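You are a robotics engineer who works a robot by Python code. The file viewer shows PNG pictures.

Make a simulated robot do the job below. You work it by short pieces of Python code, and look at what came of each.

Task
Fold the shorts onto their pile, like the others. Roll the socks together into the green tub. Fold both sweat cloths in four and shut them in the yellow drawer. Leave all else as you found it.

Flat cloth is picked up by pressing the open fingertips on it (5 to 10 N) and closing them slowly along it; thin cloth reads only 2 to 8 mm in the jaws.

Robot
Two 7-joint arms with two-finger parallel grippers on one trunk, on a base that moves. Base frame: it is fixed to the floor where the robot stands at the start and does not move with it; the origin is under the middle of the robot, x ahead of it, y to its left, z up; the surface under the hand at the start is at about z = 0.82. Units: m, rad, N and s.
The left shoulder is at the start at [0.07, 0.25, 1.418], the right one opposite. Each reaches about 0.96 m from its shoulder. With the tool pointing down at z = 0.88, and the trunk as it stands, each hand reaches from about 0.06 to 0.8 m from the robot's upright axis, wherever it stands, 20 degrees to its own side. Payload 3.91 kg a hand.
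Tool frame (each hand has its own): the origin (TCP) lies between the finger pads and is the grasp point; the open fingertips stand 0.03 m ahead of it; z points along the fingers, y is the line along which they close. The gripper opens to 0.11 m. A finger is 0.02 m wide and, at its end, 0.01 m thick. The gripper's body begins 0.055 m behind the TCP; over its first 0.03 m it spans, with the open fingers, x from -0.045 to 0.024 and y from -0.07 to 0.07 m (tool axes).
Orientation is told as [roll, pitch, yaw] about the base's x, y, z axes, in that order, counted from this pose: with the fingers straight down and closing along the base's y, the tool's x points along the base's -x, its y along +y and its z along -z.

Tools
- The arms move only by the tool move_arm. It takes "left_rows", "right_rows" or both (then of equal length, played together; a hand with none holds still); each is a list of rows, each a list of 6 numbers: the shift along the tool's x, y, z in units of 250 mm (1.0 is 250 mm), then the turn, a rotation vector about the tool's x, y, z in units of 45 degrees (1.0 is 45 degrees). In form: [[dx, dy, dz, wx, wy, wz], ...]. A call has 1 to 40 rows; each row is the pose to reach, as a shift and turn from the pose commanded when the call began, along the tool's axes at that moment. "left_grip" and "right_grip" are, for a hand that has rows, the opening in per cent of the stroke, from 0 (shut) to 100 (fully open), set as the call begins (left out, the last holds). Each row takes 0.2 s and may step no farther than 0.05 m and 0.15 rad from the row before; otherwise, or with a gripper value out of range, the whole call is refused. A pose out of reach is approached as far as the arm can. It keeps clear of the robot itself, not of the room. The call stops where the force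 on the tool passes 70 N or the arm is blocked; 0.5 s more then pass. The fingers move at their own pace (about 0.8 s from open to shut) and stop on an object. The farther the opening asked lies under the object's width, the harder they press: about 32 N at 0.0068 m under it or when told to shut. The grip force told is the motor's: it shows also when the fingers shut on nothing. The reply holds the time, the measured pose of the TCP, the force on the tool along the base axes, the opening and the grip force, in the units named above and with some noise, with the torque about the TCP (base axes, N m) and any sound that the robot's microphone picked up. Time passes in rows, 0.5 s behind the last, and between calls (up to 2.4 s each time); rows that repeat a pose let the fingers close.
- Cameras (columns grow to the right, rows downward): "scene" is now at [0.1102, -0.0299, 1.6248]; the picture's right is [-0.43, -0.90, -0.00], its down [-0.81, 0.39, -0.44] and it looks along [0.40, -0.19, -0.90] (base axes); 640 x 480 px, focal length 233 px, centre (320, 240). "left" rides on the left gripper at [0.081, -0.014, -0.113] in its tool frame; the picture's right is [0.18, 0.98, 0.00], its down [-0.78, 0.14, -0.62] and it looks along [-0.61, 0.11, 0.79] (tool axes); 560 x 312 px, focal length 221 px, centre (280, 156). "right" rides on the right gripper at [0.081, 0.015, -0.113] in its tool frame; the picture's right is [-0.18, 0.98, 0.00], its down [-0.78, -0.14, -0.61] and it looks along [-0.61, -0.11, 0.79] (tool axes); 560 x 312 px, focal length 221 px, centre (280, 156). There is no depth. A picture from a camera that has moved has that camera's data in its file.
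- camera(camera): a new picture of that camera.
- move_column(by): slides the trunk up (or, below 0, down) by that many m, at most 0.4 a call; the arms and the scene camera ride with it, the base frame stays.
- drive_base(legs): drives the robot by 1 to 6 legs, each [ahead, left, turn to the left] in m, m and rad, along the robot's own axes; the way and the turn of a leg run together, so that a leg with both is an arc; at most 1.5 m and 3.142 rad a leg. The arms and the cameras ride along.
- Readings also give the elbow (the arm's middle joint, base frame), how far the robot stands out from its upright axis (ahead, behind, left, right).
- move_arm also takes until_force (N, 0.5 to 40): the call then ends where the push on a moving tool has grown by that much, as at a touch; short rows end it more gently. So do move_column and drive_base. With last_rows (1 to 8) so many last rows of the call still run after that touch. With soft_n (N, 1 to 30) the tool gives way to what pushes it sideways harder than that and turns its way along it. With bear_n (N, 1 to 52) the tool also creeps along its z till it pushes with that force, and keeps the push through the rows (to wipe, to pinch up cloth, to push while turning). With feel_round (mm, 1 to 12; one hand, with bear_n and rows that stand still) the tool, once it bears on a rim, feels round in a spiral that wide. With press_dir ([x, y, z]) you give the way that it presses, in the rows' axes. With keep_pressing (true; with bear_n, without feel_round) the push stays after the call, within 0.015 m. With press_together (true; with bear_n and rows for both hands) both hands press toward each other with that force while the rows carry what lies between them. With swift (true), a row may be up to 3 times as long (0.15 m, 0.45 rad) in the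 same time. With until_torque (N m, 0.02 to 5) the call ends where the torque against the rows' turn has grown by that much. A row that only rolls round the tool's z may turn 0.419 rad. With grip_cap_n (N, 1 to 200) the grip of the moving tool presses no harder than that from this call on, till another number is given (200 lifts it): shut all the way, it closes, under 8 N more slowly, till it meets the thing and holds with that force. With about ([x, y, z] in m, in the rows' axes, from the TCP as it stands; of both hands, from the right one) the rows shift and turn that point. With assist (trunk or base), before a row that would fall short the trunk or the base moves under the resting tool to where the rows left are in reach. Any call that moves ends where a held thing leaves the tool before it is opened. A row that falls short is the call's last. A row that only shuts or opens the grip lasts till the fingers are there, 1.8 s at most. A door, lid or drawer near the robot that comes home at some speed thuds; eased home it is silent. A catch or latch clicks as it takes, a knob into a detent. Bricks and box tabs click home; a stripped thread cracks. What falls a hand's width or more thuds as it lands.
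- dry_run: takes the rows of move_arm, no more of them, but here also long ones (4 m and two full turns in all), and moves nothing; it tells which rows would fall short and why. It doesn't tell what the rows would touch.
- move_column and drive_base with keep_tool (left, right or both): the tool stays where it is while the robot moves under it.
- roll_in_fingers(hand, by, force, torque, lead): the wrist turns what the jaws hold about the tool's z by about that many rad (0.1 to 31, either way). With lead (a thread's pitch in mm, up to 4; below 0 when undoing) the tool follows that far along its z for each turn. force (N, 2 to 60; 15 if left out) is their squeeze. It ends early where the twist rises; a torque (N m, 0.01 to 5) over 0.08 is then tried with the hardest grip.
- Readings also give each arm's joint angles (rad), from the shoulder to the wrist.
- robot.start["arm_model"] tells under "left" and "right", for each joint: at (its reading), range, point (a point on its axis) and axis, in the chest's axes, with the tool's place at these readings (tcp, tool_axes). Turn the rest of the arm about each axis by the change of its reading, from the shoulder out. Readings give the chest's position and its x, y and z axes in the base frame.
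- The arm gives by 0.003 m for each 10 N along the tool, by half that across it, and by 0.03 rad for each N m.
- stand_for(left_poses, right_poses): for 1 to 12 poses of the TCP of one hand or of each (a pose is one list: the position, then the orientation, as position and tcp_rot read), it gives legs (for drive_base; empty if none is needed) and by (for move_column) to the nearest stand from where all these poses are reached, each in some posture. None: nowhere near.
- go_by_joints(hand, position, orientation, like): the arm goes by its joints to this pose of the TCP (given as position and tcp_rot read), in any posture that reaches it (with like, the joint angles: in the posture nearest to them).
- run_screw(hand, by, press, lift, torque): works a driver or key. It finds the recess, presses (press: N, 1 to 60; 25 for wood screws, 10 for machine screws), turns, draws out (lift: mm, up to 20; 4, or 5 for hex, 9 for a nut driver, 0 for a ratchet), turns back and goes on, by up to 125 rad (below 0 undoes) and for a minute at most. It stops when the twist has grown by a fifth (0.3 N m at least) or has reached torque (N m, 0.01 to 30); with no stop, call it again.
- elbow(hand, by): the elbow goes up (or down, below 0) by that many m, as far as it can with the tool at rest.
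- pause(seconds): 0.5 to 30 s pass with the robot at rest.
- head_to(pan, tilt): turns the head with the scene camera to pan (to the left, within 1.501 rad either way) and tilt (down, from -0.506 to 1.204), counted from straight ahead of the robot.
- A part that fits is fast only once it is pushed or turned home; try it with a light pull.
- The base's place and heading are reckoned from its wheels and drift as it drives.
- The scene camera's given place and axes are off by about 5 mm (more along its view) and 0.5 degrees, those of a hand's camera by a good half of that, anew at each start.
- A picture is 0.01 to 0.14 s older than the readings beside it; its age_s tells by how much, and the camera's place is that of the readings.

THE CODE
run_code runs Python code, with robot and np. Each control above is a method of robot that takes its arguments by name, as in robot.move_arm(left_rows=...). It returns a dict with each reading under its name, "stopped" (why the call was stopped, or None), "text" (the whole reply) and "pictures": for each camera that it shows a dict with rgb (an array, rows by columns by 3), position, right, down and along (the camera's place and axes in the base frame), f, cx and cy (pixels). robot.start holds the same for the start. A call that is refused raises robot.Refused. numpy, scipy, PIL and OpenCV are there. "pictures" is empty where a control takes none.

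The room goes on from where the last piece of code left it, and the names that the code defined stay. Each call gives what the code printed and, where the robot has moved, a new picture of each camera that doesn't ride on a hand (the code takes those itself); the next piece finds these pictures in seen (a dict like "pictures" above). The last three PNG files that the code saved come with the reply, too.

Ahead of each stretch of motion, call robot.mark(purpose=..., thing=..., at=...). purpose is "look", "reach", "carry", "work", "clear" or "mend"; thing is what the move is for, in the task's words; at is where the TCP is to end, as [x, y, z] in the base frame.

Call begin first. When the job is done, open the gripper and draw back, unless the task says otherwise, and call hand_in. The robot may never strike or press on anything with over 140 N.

Request:
begin()

```text
The code runs in /workdir/runs/start0.
t: 0.0
left_position: [0.4238, -0.0109, 0.8761]
left_tcp_rot: [0.002, 0.002, 0.001]
left_wrist_force: [-0.1, 0.0, 0.2]
left_moment: [-0.03, 0.01, -0.01]
left_grip_width: 0.1102
left_finger_force: 0.0
left_joint angles: [0.087, -0.093, -0.611, 1.618, -0.026, -1.742, 0.611]
left_elbow: [0.1195, 0.2002, 1.0236]
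right_position: [0.2289, -0.2615, 0.8911]
right_tcp_rot: [-0.001, 0.001, 0.003]
right_wrist_force: [-0.1, 0.3, 0.4]
right_moment: [0.01, 0.02, -0.03]
right_grip_width: 0.1099
right_finger_force: 0.0
right_joint angles: [-0.239, 0.915, -0.766, 2.244, 0.407, -1.389, 0.995]
right_elbow: [0.0234, -0.5588, 1.169]
trunk travel left (down, up): [-0.853, 0.087]
robot x, y, heading: [-0.0007, 0.0009, 0.002]
stands out: [0.478, 0.29, 0.312, 0.643]
chest position: [0.0028, -0.0019, 1.4184]
chest axes: [[1.0, 0.0, -0.0017], [0.0, 1.0, 0.0015], [0.0017, -0.0015, 1.0]]
head pan, tilt: [-0.445, 1.114]
at 0 s; pictures: scene
```

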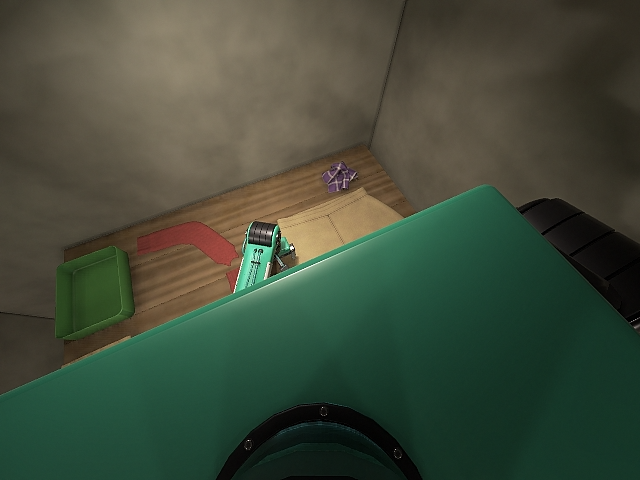

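```python
from PIL import Image
import json
print(robot.start.keys())
print(robot.start['text'])
print(robot.start['arm_model'])
def save(p,name,scale=2):
    im=Image.fromarray(p['rgb']); im=im.resize((im.width*scale,im.height*scale),Image.LANCZOS); im.save(name)
for c in ['left','right','scene']:
    r=robot.camera(camera=c)
    p=r['pictures'][c]
    print(c,{k:v for k,v in p.items() if k!='rgb'})
    save(p,c+'.png')
print(dir(robot))
```

```text
dict_keys(['stopped', 'text', 't', 'left_position', 'left_tcp_rot', 'left_wrist_force', 'left_moment', 'left_grip_width', 'left_finger_force', 'left_joint angles', 'left_elbow', 'right_position', 'right_tcp_rot', 'right_wrist_force', 'right_moment', 'right_grip_width', 'right_finger_force', 'right_joint angles', 'right_elbow', 'trunk travel left (down, up)', 'robot x, y, heading', 'stands out', 'chest position', 'chest axes', 'head pan, tilt', 'pictures', 'arm_model'])
t: 0.0
left_position: [0.4238, -0.0109, 0.8761]
left_tcp_rot: [0.002, 0.002, 0.001]
left_wrist_force: [-0.1, 0.0, 0.2]
left_moment: [-0.03, 0.01, -0.01]
left_grip_width: 0.1102
left_finger_force: 0.0
left_joint angles: [0.087, -0.093, -0.611, 1.618, -0.026, -1.742, 0.611]
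left_elbow: [0.1195, 0.2002, 1.0236]
right_position: [0.2289, -0.2615, 0.8911]
right_tcp_rot: [-0.001, 0.001, 0.003]
right_wrist_force: [-0.1, 0.3, 0.4]
right_moment: [0.01, 0.02, -0.03]
right_grip_width: 0.1099
right_finger_force: 0.0
right_joint angles: [-0.239, 0.915, -0.766, 2.244, 0.407, -1.389, 0.995]
right_elbow: [0.0234, -0.5588, 1.169]
trunk travel left (down, up): [-0.853, 0.087]
robot x, y, heading: [-0.0007, 0.0009, 0.002]
stands out: [0.478, 0.29, 0.312, 0.643]
chest position: [0.0028, -0.0019, 1.4184]
chest axes: [[1.0, 0.0, -0.0017], [0.0, 1.0, 0.0015], [0.0017, -0.0015, 1.0]]
head pan, tilt: [-0.445, 1.114]
{'left': {'at': [0.08727, -0.0918, -0.61017, 1.61809, -0.02548, -1.74149, 0.61139], 'range': [[-1.15192, 2.96706], [-0.40143, 2.56563], [-2.56563, 2.56563], [0.03491, 2.51327], [-2.86234, 2.86234], [-2.00713, 2.00713], [-3.00197, 3.00197]], 'point': [[0.0676, 0.1765, 0.0002], [0.0676, 0.2521, 0.0001], [0.0783, 0.2409, -0.1189], [0.1193, 0.2034, -0.3941], [0.2173, 0.134, -0.3933], [0.4202, -0.0082, -0.3498], [0.4204, -0.0083, -0.4048]], 'axis': [[0.0, -1.0, 0.0015], [0.996, 0.0001, 0.0889], [-0.0885, 0.0932, 0.9917], [-0.5774, -0.8161, 0.0251], [-0.8065, 0.5653, -0.1728], [-0.574, -0.8189, 0.0001], [-0.0024, 0.0018, 1.0]], 'slides': [False, False, False, False, False, False, False], 'tcp': [0.4207, -0.0085, -0.5398], 'tool_axes': [[-1.0, 0.0, -0.0024], [0.0, 1.0, -0.0018], [0.0024, -0.0018, -1.0]]}, 'right': {'at': [-0.23859, 0.9142, -0.7669, 2.24414, 0.40649, -1.38946, 0.99449], 'range': [[-1.15192, 2.96706], [-0.40143, 2.56563], [-2.56563, 2.56563], [0.03491, 2.51327], [-2.86234, 2.86234], [-2.00713, 2.00713], [-3.00197, 3.00197]], 'point': [[0.0676, -0.1723, 0.0007], [0.0676, -0.2479, 0.0008], [0.0505, -0.3431, -0.0703], [0.0218, -0.5567, -0.2502], [0.0901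, -0.4661, -0.2896], [0.2248, -0.2586, -0.3351], [0.225, -0.2587, -0.3901]], 'axis': [[0.0, -1.0, 0.0015], [-0.9721, 0.0003, 0.2347], [-0.1433, -0.7929, -0.5922], [0.8084, -0.4389, 0.3922], [0.5356, 0.8248, -0.1809], [0.839, -0.5441, 0.0036], [0.0027, -0.0025, -1.0]], 'slides': [False, False, False, False, False, False, False], 'tcp': [0.2253, -0.2591, -0.5251], 'tool_axes': [[-1.0, -0.0011, -0.0027], [-0.0011, 1.0, -0.0025], [0.0027, -0.0025, -1.0]]}}
left {'position': array([ 0.3417, -0.027 ,  0.9893]), 'right': array([-1.764e-01,  9.843e-01,  4.000e-04]), 'down': array([0.7762, 0.1389, 0.615 ]), 'along': array([ 0.6053,  0.1088, -0.7885]), 'f': 220.6, 'cx': 280.0, 'cy': 156.0, 'age_s': 0.105}
right {'position': array([ 0.1469, -0.2481,  1.0024]), 'right': array([0.1762, 0.9844, 0.001 ]), 'down': array([ 0.776 , -0.1395,  0.6151]), 'along': array([ 0.6056, -0.1076, -0.7884]), 'f': 220.6, 'cx': 280.0, 'cy': 156.0, 'age_s': 0.116}
scene {'position': array([ 0.1102, -0.0299,  1.6248]), 'right': array([-4.312e-01, -9.023e-01, -6.000e-04]), 'down': array([-0.8103,  0.3875, -0.4397]), 'along': array([ 0.3969, -0.1891, -0.8982]), 'f': 232.8, 'cx': 320.0, 'cy': 240.0, 'age_s': 0.109}
['Refused', '__class__', '__delattr__', '__dict__', '__dir__', '__doc__', '__eq__', '__firstlineno__', '__format__', '__ge__', '__getattr__', '__getattribute__', '__getstate__', '__gt__', '__hash__', '__init__', '__init_subclass__', '__le__', '__lt__', '__module__', '__ne__', '__new__', '__reduce__', '__reduce_ex__', '__repr__', '__setattr__', '__sizeof__', '__static_attributes__', '__str__', '__subclasshook__', '__weakref__', '_answer', '_n', 'start']
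at 0 s; pictures: left.png, right.png, scene.png
```

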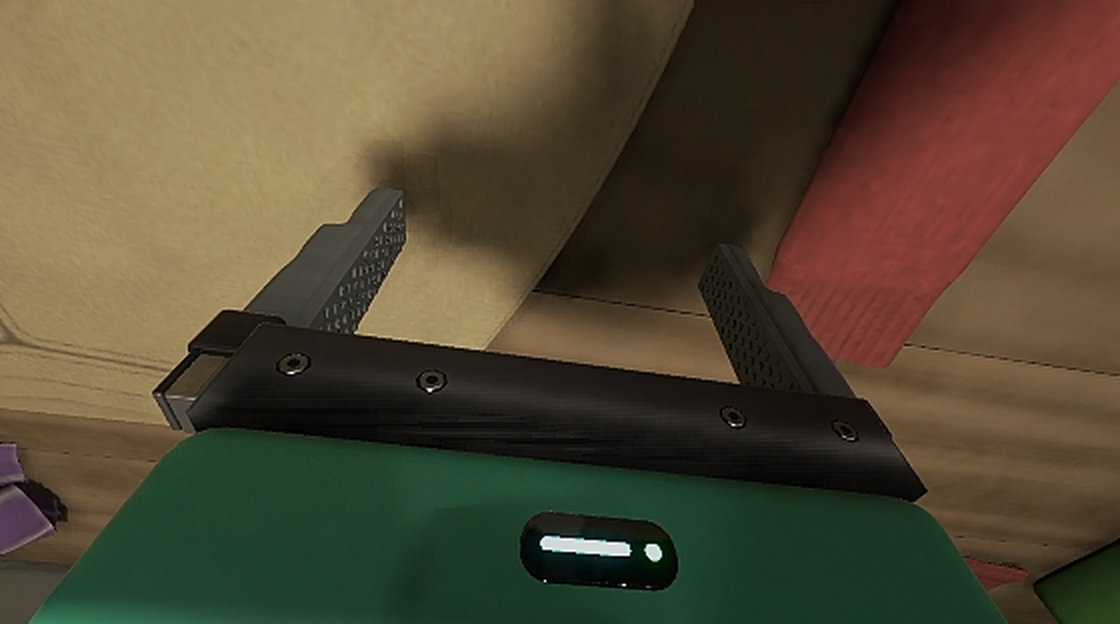

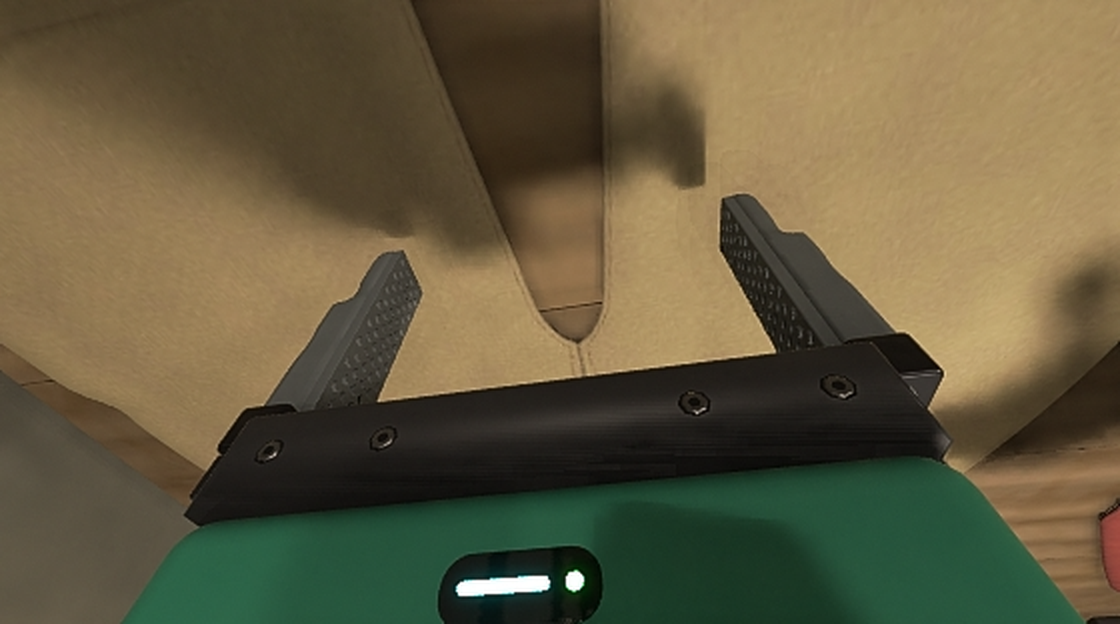

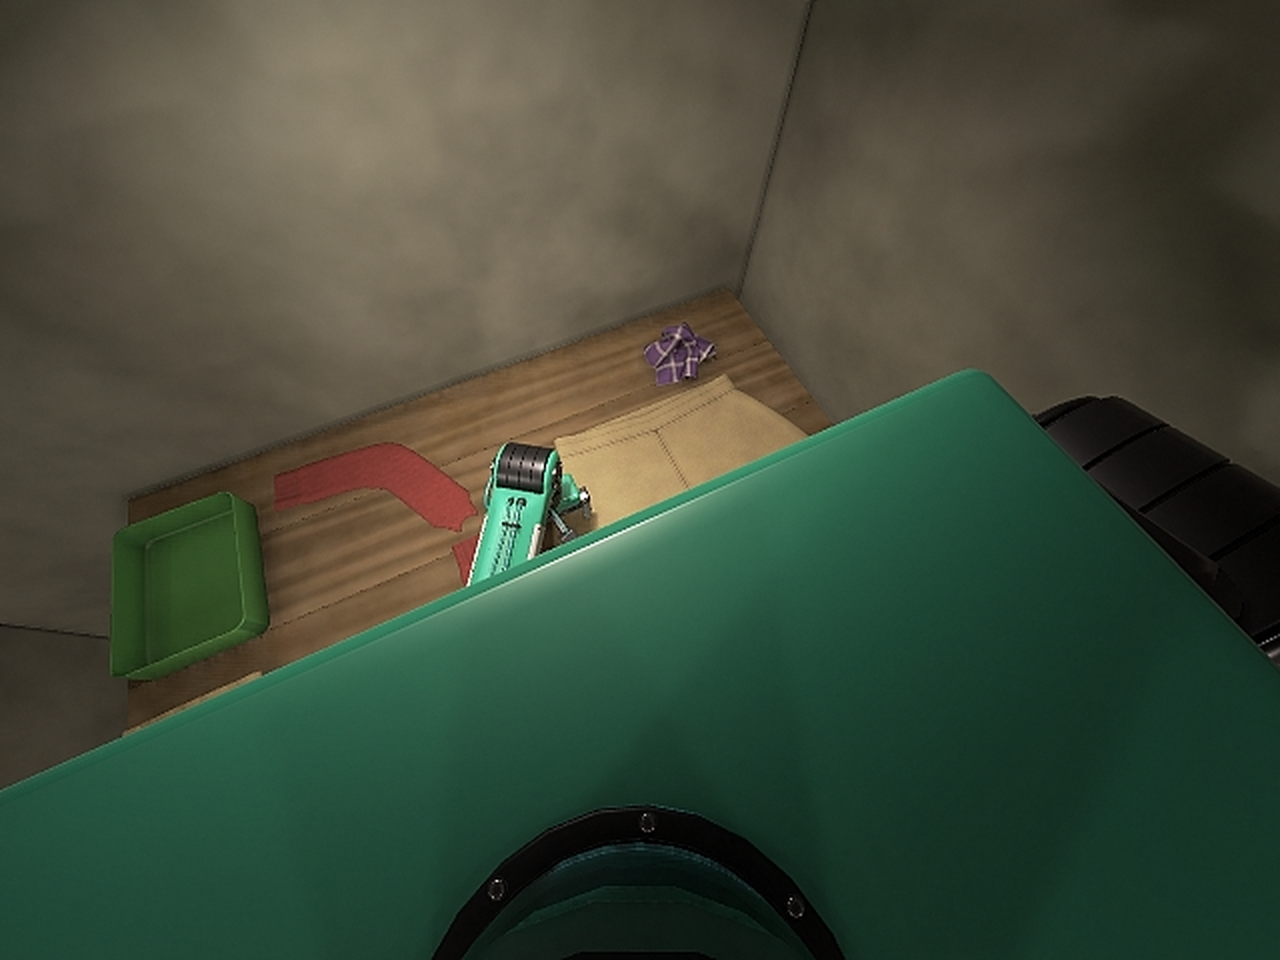

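```python
robot.mark(purpose="look",thing="the pile, the cloths and the yellow drawer",at=[0.4238,-0.0109,0.8761])
r=robot.head_to(pan=0.9,tilt=0.85)
print(r['text'])
p=robot.camera(camera='scene')['pictures']['scene']; P1=p
print({k:v for k,v in p.items() if k!='rgb'})
save(p,'scene.png')
```

```text
t: 1.9
left_position: [0.4238, -0.0114, 0.8763]
left_tcp_rot: [0.002, 0.002, 0.001]
left_wrist_force: [0.2, 0.3, 0.2]
left_moment: [0.0, 0.01, -0.01]
left_grip_width: 0.1102
left_finger_force: 0.0
left_joint angles: [0.089, -0.093, -0.611, 1.616, -0.026, -1.744, 0.613]
left_elbow: [0.1189, 0.2016, 1.0226]
right_position: [0.2289, -0.262, 0.8913]
right_tcp_rot: [0.001, 0.002, 0.003]
right_wrist_force: [0.9, 0.2, 0.0]
right_moment: [-0.03, 0.02, -0.03]
right_grip_width: 0.1099
right_finger_force: 0.1
right_joint angles: [-0.239, 0.916, -0.766, 2.244, 0.41, -1.388, 0.993]
right_elbow: [0.0244, -0.5604, 1.1645]
trunk travel left (down, up): [-0.853, 0.087]
robot x, y, heading: [-0.0007, 0.0009, 0.002]
stands out: [0.478, 0.29, 0.313, 0.643]
chest position: [0.0028, -0.0018, 1.4184]
chest axes: [[1.0, 0.0, -0.0017], [0.0, 1.0, 0.0014], [0.0017, -0.0014, 1.0]]
head pan, tilt: [0.901, 0.85]
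{'position': array([0.1028, 0.0607, 1.644 ]), 'right': array([ 0.7832, -0.6218, -0.0022]), 'down': array([-0.4683, -0.5875, -0.6599]), 'along': array([ 0.4091,  0.5178, -0.7513]), 'f': 232.8, 'cx': 320.0, 'cy': 240.0, 'age_s': 0.11}
at 2 s; pictures: scene, scene.png
```

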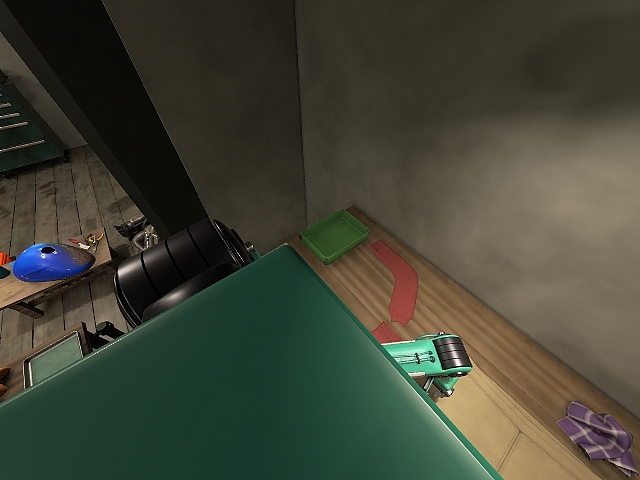

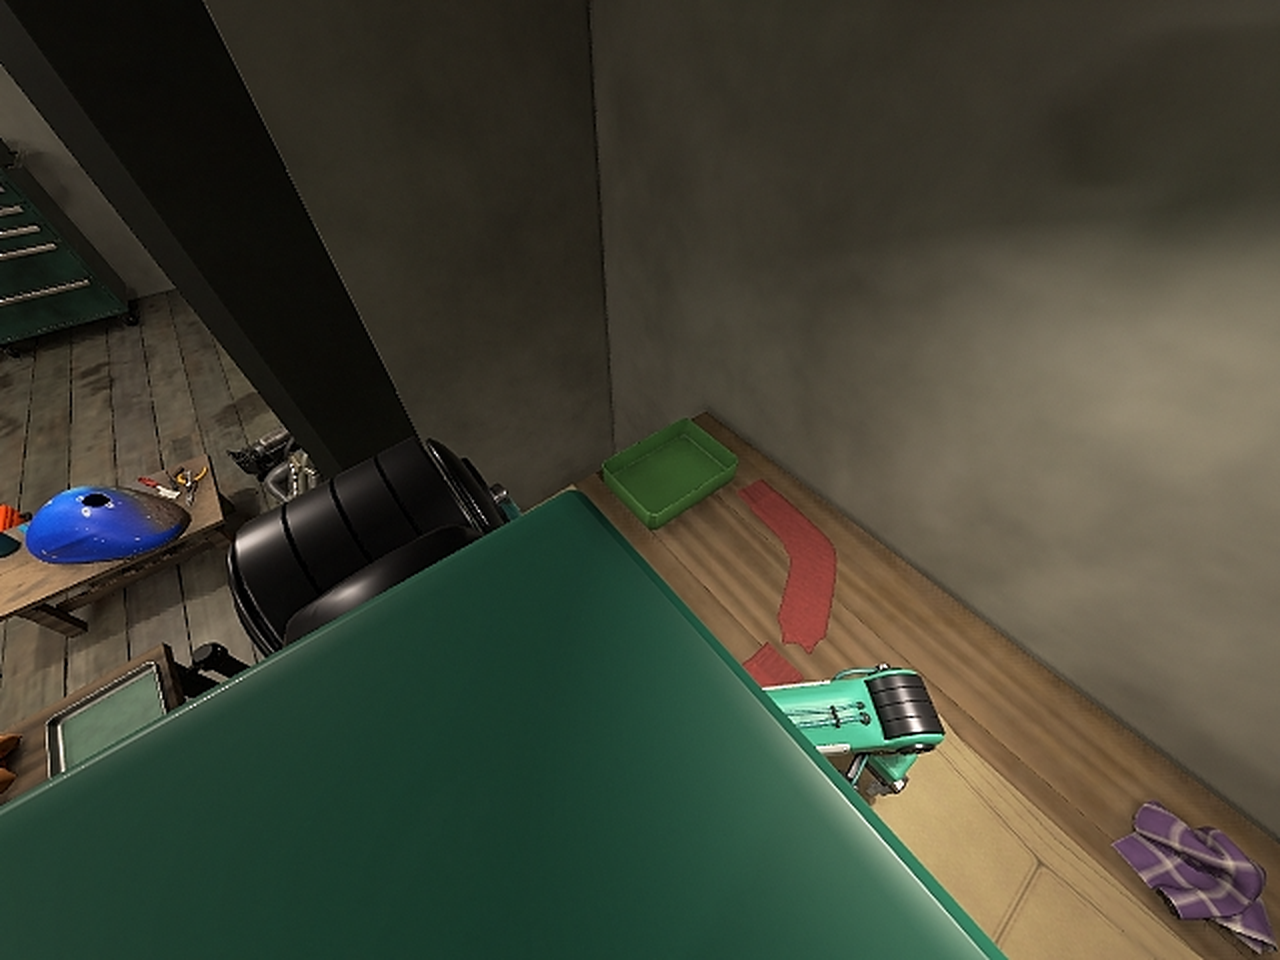

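```python
r=robot.head_to(pan=-1.5,tilt=0.6)
p=robot.camera(camera='scene')['pictures']['scene']; P2=p
print({k:v for k,v in p.items() if k!='rgb'})
save(p,'scene.png')
```

```text
{'position': array([ 0.0594, -0.0936,  1.6655]), 'right': array([-0.9974, -0.0727,  0.0015]), 'down': array([-0.0424,  0.5638, -0.8248]), 'along': array([ 0.0591, -0.8227, -0.5654]), 'f': 232.8, 'cx': 320.0, 'cy': 240.0, 'age_s': 0.112}
at 4 s; pictures: scene, scene.png
```

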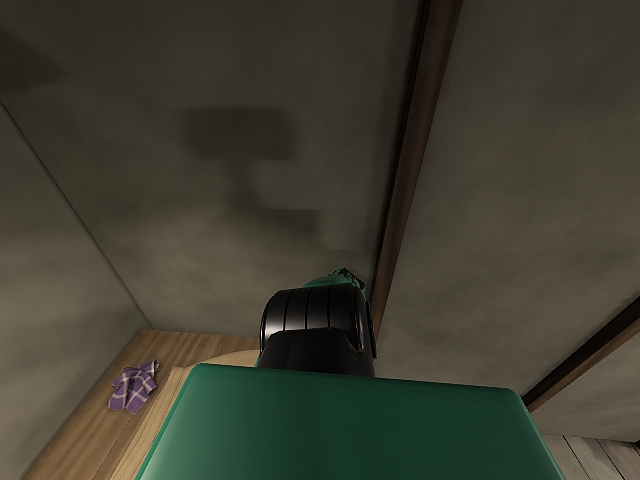

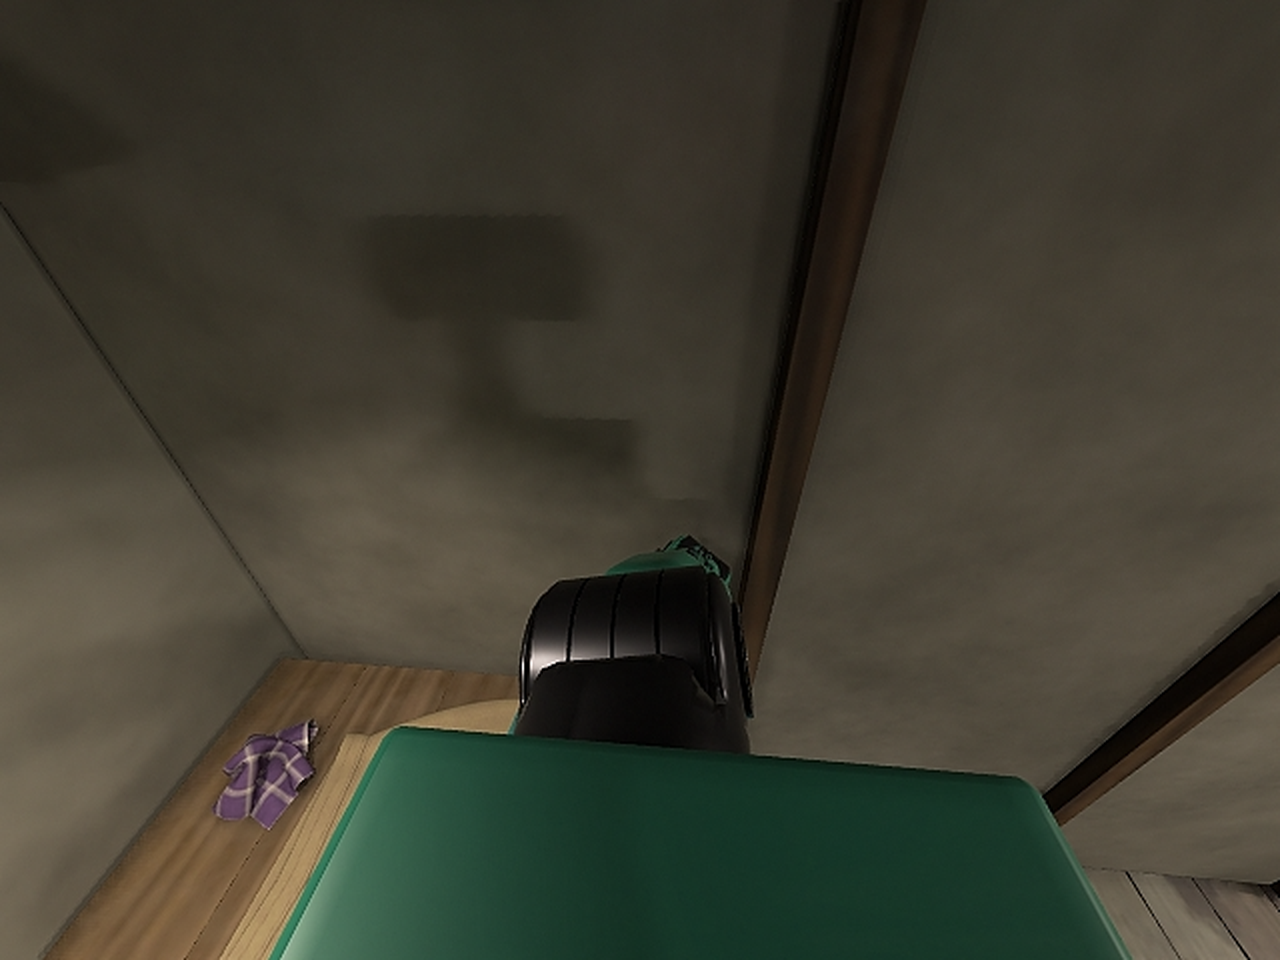

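```python
def ray(p,u,v):
    d=np.array(p['along'])+(u-p['cx'])/p['f']*np.array(p['right'])+(v-p['cy'])/p['f']*np.array(p['down'])
    return np.array(p['position']),d/np.linalg.norm(d)
def hit(p,u,v,z=0.82):
    o,d=ray(p,u,v); return o+d*(z-o[2])/d[2]
def proj(p,X):
    d=np.array(X)-p['position']; 
    zz=d@p['along']; return np.array([p['cx']+p['f']*(d@p['right'])/zz,p['cy']+p['f']*(d@p['down'])/zz])
P0=robot.start['pictures']['scene']
np.set_printoptions(precision=4,suppress=True)
print(hit(P2,142,329),hit(P2,255,338),hit(P2,151,328))
print('floor',hit(P2,545,434,0),hit(P2,635,441,0))
print(hit(P0,366,144),hit(P0,64,248),hit(P0,62,365))
print(hit(P1,353,206),hit(P1,300,235))
def hity(p,u,v,y):
    o,d=ray(p,u,v); return o+d*(y-o[1])/d[1]
for y in (-0.7,-0.75,-0.8):
  print(y,[hity(P2,*a,y) for a in [(422,0),(431,0),(462,0),(372,290),(378,338),(521,400),(530,411),(640,298),(640,331)]])
def topview(p,x0,x1,y0,y1,z=0.82,res=0.001,grid=True):
    import cv2
    xs=np.arange(x1,x0,-res); ys=np.arange(y1,y0,-res)
    X,Y=np.meshgrid(xs,ys,indexing='ij')
    D=np.stack([X,Y,np.full_like(X,z)],-1)-np.array(p['position'])
    zz=D@np.array(p['along'])
    u=p['cx']+p['f']*(D@np.array(p['right']))/zz; v=p['cy']+p['f']*(D@np.array(p['down']))/zz
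    u[zz<=0]=-10
    im=cv2.remap(p['rgb'],(u-0.5).astype(np.float32),(v-0.5).astype(np.float32),cv2.INTER_CUBIC)
    im=np.ascontiguousarray(im)
    if grid:
        ov=im.copy()
        for x in np.arange(np.ceil(x0*10)/10,x1,0.1):
            i=int(round((x1-x)/res)); cv2.line(ov,(0,i),(im.shape[1],i),(255,255,255),1)
        for y in np.arange(np.ceil(y0*10)/10,y1,0.1):
            j=int(round((y1-y)/res)); cv2.line(ov,(j,0),(j,im.shape[0]),(255,255,255),1)
        im=cv2.addWeighted(im,0.78,ov,0.22,0)
        for x in np.arange(np.ceil(x0*10)/10,x1,0.1):
            i=int(round((x1-x)/res)); cv2.putText(im,'%.1f'%x,(2,i-2),0,0.45,(0,255,255),1)
        for y in np.arange(np.ceil(y0*10)/10,y1,0.1):
            j=int(round((y1-y)/res)); cv2.putText(im,'%.1f'%y,(j+2,12),0,0.45,(0,255,255),1)
    return im
Image.fromarray(topview(P0,0,0.9,-0.9,0.9,res=0.0013)).save('top.png')
```

```text
[ 0.8317 -0.6224  0.82  ] [ 0.3555 -0.6169  0.82  ] [ 0.7979 -0.6296  0.82  ]
floor [-1.1921 -0.6568  0.    ] [-1.6734 -0.6607  0.    ]
[ 0.8351 -0.6216  0.82  ] [0.8538 0.6901 0.82  ] [0.4224 0.6935 0.82  ]
[0.8429 0.7089 0.82  ] [0.4962 0.7135 0.82  ]
-0.7 [array([-0.0817, -0.7   ,  1.7861]), array([-0.0977, -0.7   ,  1.7859]), array([-0.1523, -0.7   ,  1.7852]), array([-0.0866, -0.7   ,  1.0385]), array([-0.1488, -0.7   ,  0.7488]), array([-0.9528, -0.7   ,  0.2883]), array([-1.0555, -0.7   ,  0.1693]), array([-0.9659, -0.7   ,  1.0694]), array([-1.0878, -0.7   ,  0.9006])]
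-0.75 [array([-0.0934, -0.75  ,  1.7961]), array([-0.1107, -0.75  ,  1.7958]), array([-0.1697, -0.75  ,  1.795 ]), array([-0.0986, -0.75  ,  0.9868]), array([-0.166 , -0.75  ,  0.6733]), array([-1.0362, -0.75  ,  0.1747]), array([-1.1474, -0.75  ,  0.0459]), array([-1.0504, -0.75  ,  1.0203]), array([-1.1823, -0.75  ,  0.8376])]
-0.8 [array([-0.105, -0.8  ,  1.806]), array([-0.1236, -0.8   ,  1.8058]), array([-0.1872, -0.8   ,  1.8049]), array([-0.1106, -0.8   ,  0.9351]), array([-0.1832, -0.8   ,  0.5977]), array([-1.1197, -0.8   ,  0.0612]), array([-1.2394, -0.8   , -0.0774]), array([-1.135 , -0.8   ,  0.9711]), array([-1.2769, -0.8   ,  0.7745])]
at 4 s; pictures: top.png
```

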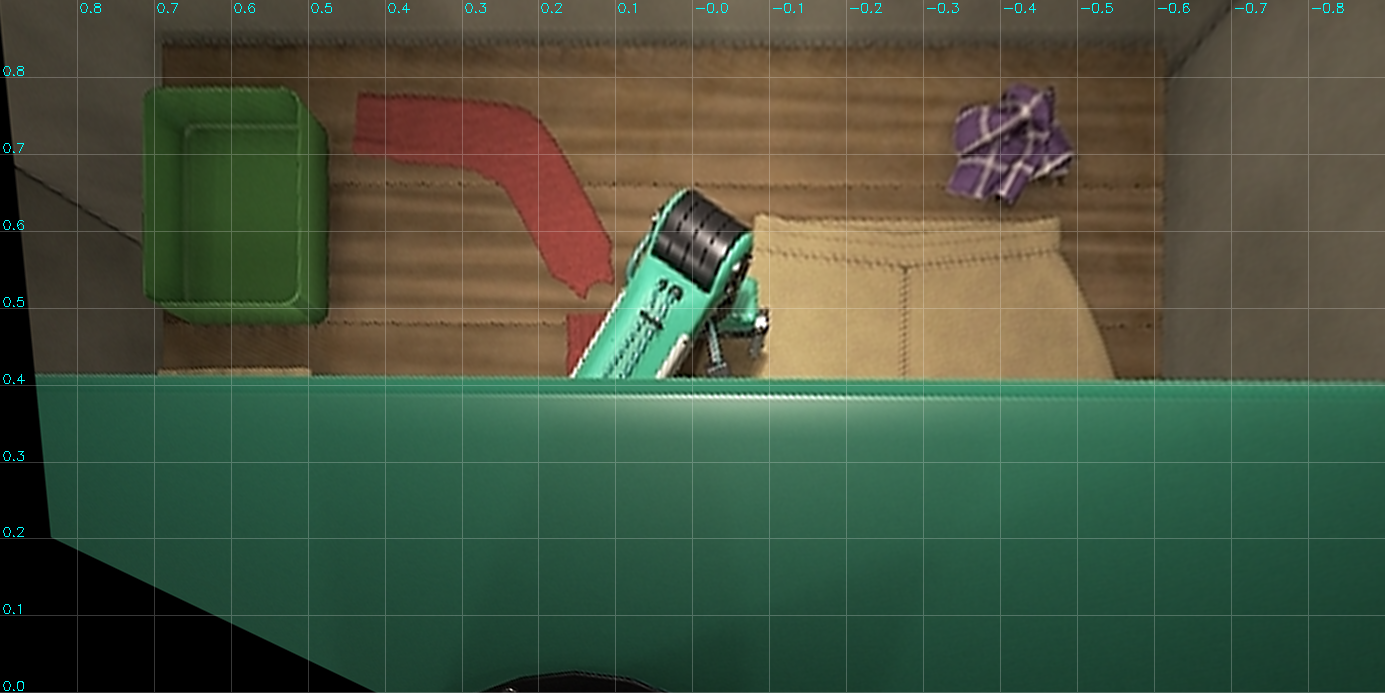

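```python
robot.mark(purpose="look",thing="the whole table",at=[0.02,0.14,0.95])
robot.head_to(pan=0.0,tilt=0.95)
r=robot.move_column(by=0.07)
r=robot.drive_base(legs=[[-0.08,0.15,0],[-0.32,0,0]])
print(r['text'])
p=robot.camera(camera='scene')['pictures']['scene']; P3=p
print({k:v for k,v in p.items() if k!='rgb'})
save(p,'scene.png')
Image.fromarray(topview(p,-0.1,0.9,-0.8,0.9,res=0.0012)).save('top.png')
```

```text
t: 11.6
left_position: [0.0174, 0.1364, 0.9467]
left_tcp_rot: [0.004, -0.002, -0.003]
left_wrist_force: [-0.6, -0.6, -0.6]
left_moment: [0.02, -0.02, 0.0]
left_grip_width: 0.1102
left_finger_force: 0.0
left_joint angles: [0.087, -0.093, -0.611, 1.618, -0.028, -1.742, 0.611]
left_elbow: [-0.2822, 0.3522, 1.0952]
right_position: [-0.1787, -0.1145, 0.9614]
right_tcp_rot: [0.001, 0.0, -0.003]
right_wrist_force: [-0.4, -0.2, -0.6]
right_moment: [0.01, -0.01, 0.01]
right_grip_width: 0.1099
right_finger_force: 0.0
right_joint angles: [-0.241, 0.916, -0.766, 2.244, 0.407, -1.388, 0.993]
right_elbow: [-0.3842, -0.4067, 1.2361]
trunk travel left (down, up): [-0.924, 0.016]
robot x, y, heading: [-0.4021, 0.1519, -0.002]
stands out: [0.476, 0.29, 0.311, 0.644]
chest position: [-0.4034, 0.1454, 1.487]
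chest axes: [[1.0, -0.0025, -0.0001], [0.0025, 1.0, 0.0024], [0.0001, -0.0024, 1.0]]
head pan, tilt: [0.002, 0.949]
{'position': array([-0.279 ,  0.1449,  1.7068]), 'right': array([-0.0014, -1.    , -0.0024]), 'down': array([-0.8131,  0.0026, -0.5821]), 'along': array([ 0.5821,  0.0011, -0.8131]), 'f': 232.8, 'cx': 320.0, 'cy': 240.0, 'age_s': 0.088}
at 12 s; pictures: scene, scene.png, top.png
```

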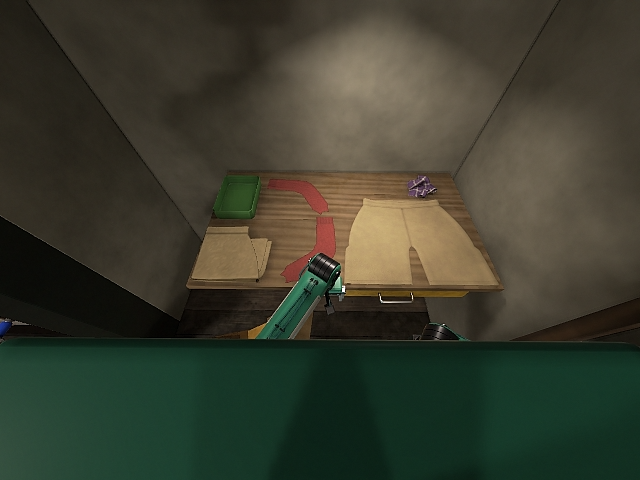

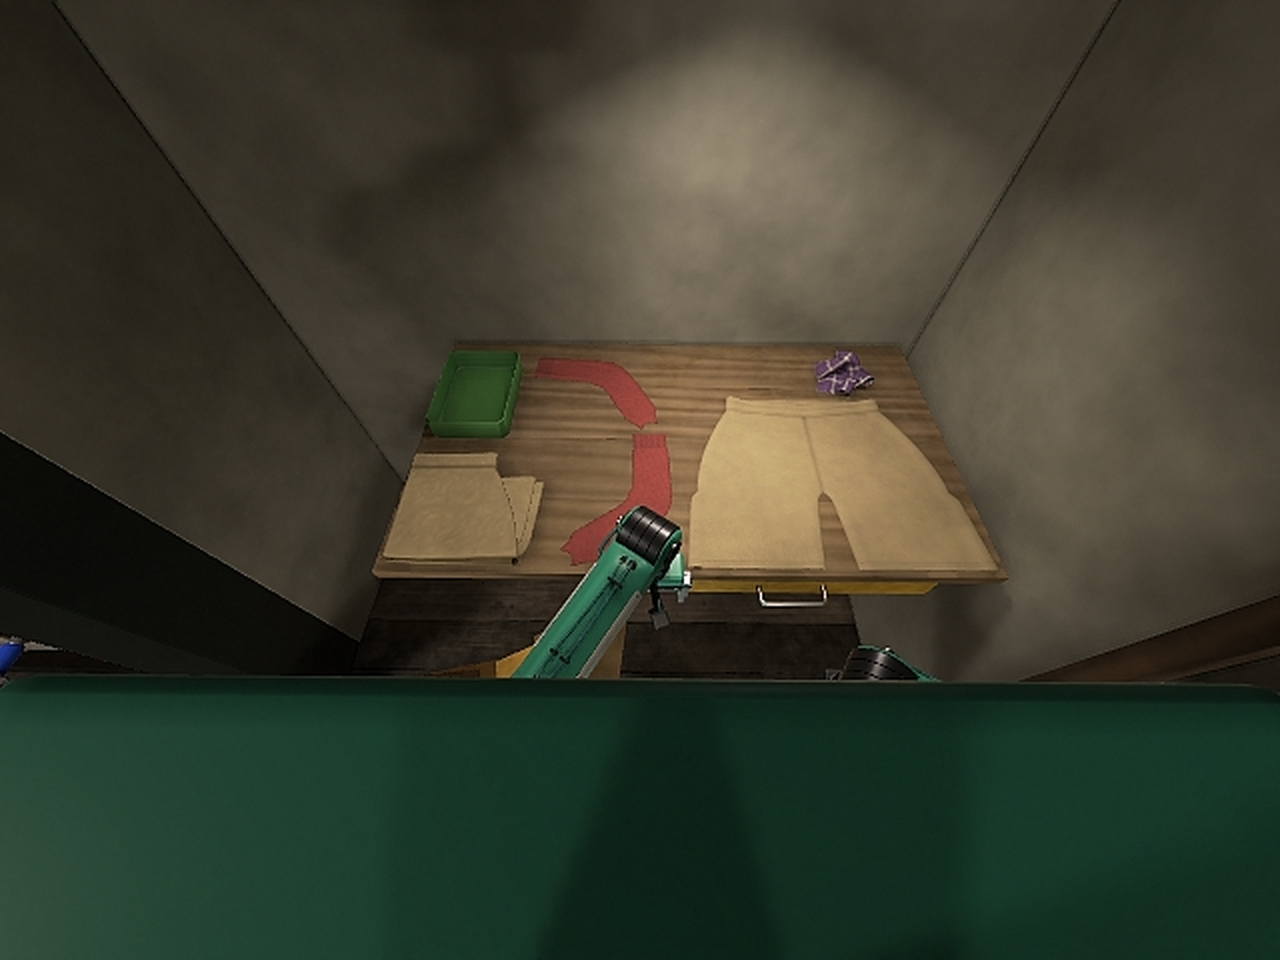

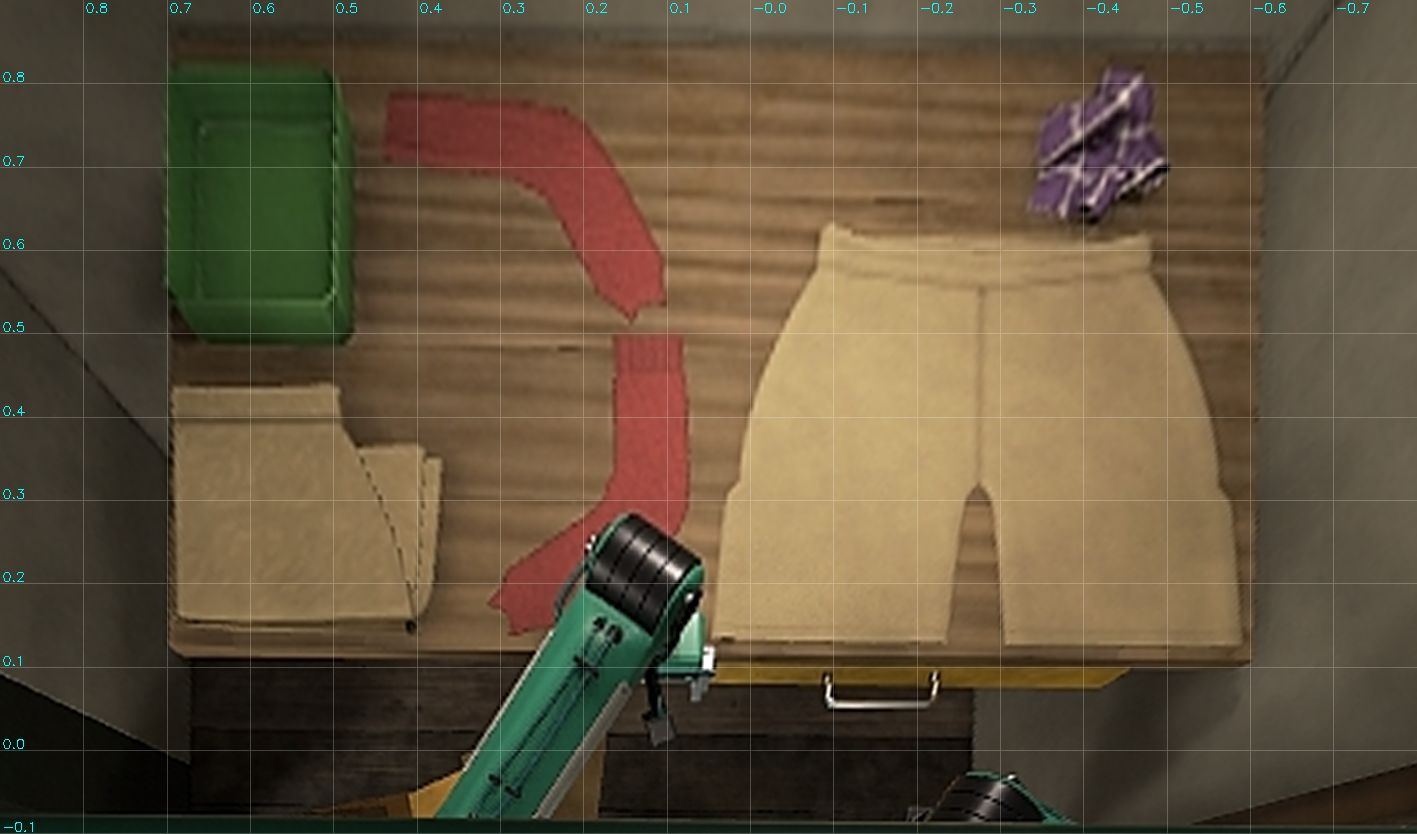

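```python
def crop(p,u0,v0,u1,v1,name,s=6,g=1.0):
    a=p['rgb'][v0:v1,u0:u1].astype(float)
    a=255*(a/255)**g
    im=Image.fromarray(a.astype(np.uint8)); im=im.resize((im.width*s,im.height*s),Image.BICUBIC); im.save(name)
def avgpic(c,n=6):
    ps=[robot.camera(camera=c)['pictures'][c] for i in range(n)]
    p=dict(ps[-1]); p['rgb']=np.mean([q['rgb'].astype(float) for q in ps],0).round().astype(np.uint8); return p
P3=avgpic('scene')
crop(P3,180,210,290,300,'a.png',10,0.8)
crop(P0,310,150,370,205,'b.png',14,0.8)
crop(P3,170,270,500,350,'c.png',4,0.6)
```

```text
at 12 s; pictures: a.png, b.png, c.png
```

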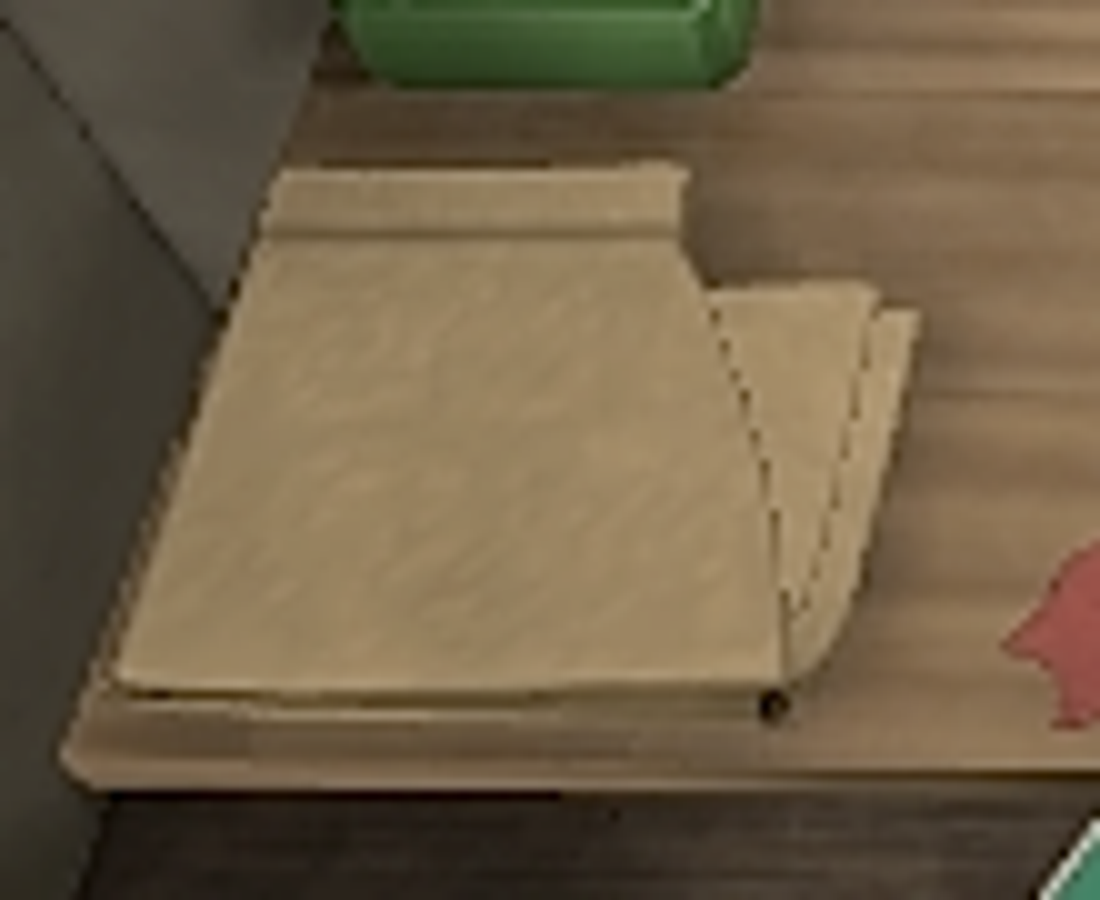

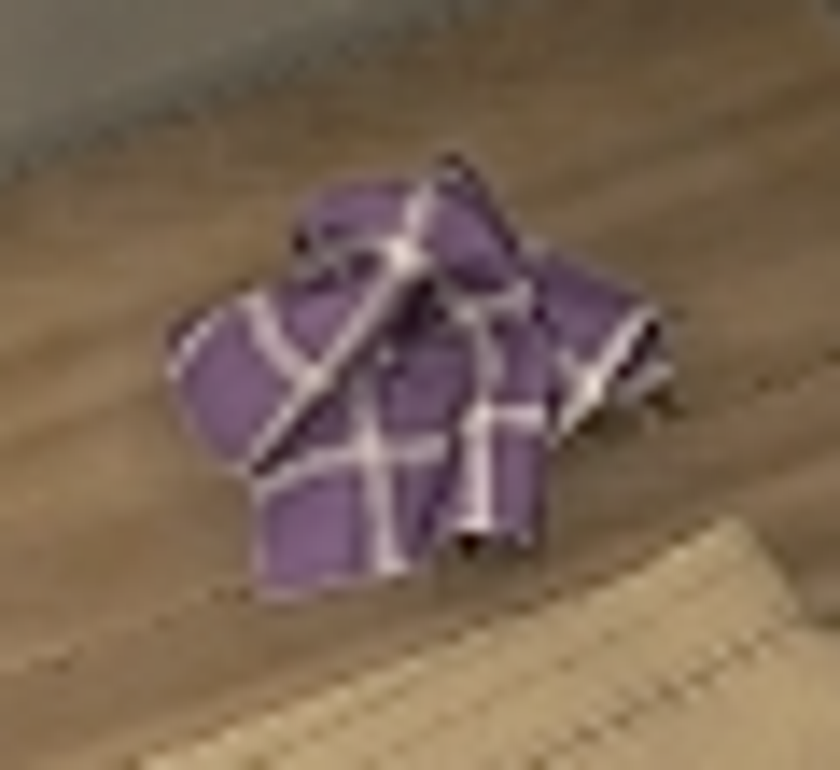

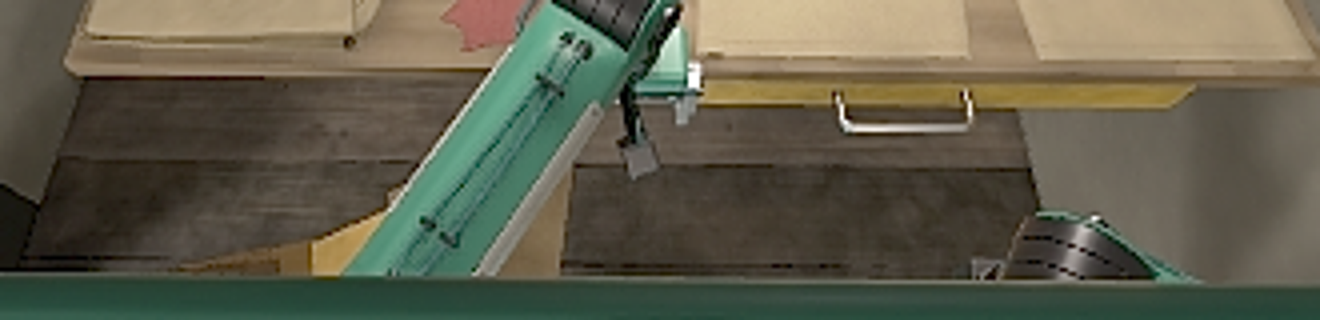

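```python
L3=avgpic('left',3);R3=avgpic('right',3)
crop(L3,0,0,560,312,'a.png',2,0.7)
crop(R3,0,0,560,312,'b.png',2,0.7)
crop(P1,545,390,640,480,'c.png',10,0.8)
```

```text
at 12 s; pictures: a.png, b.png, c.png
```

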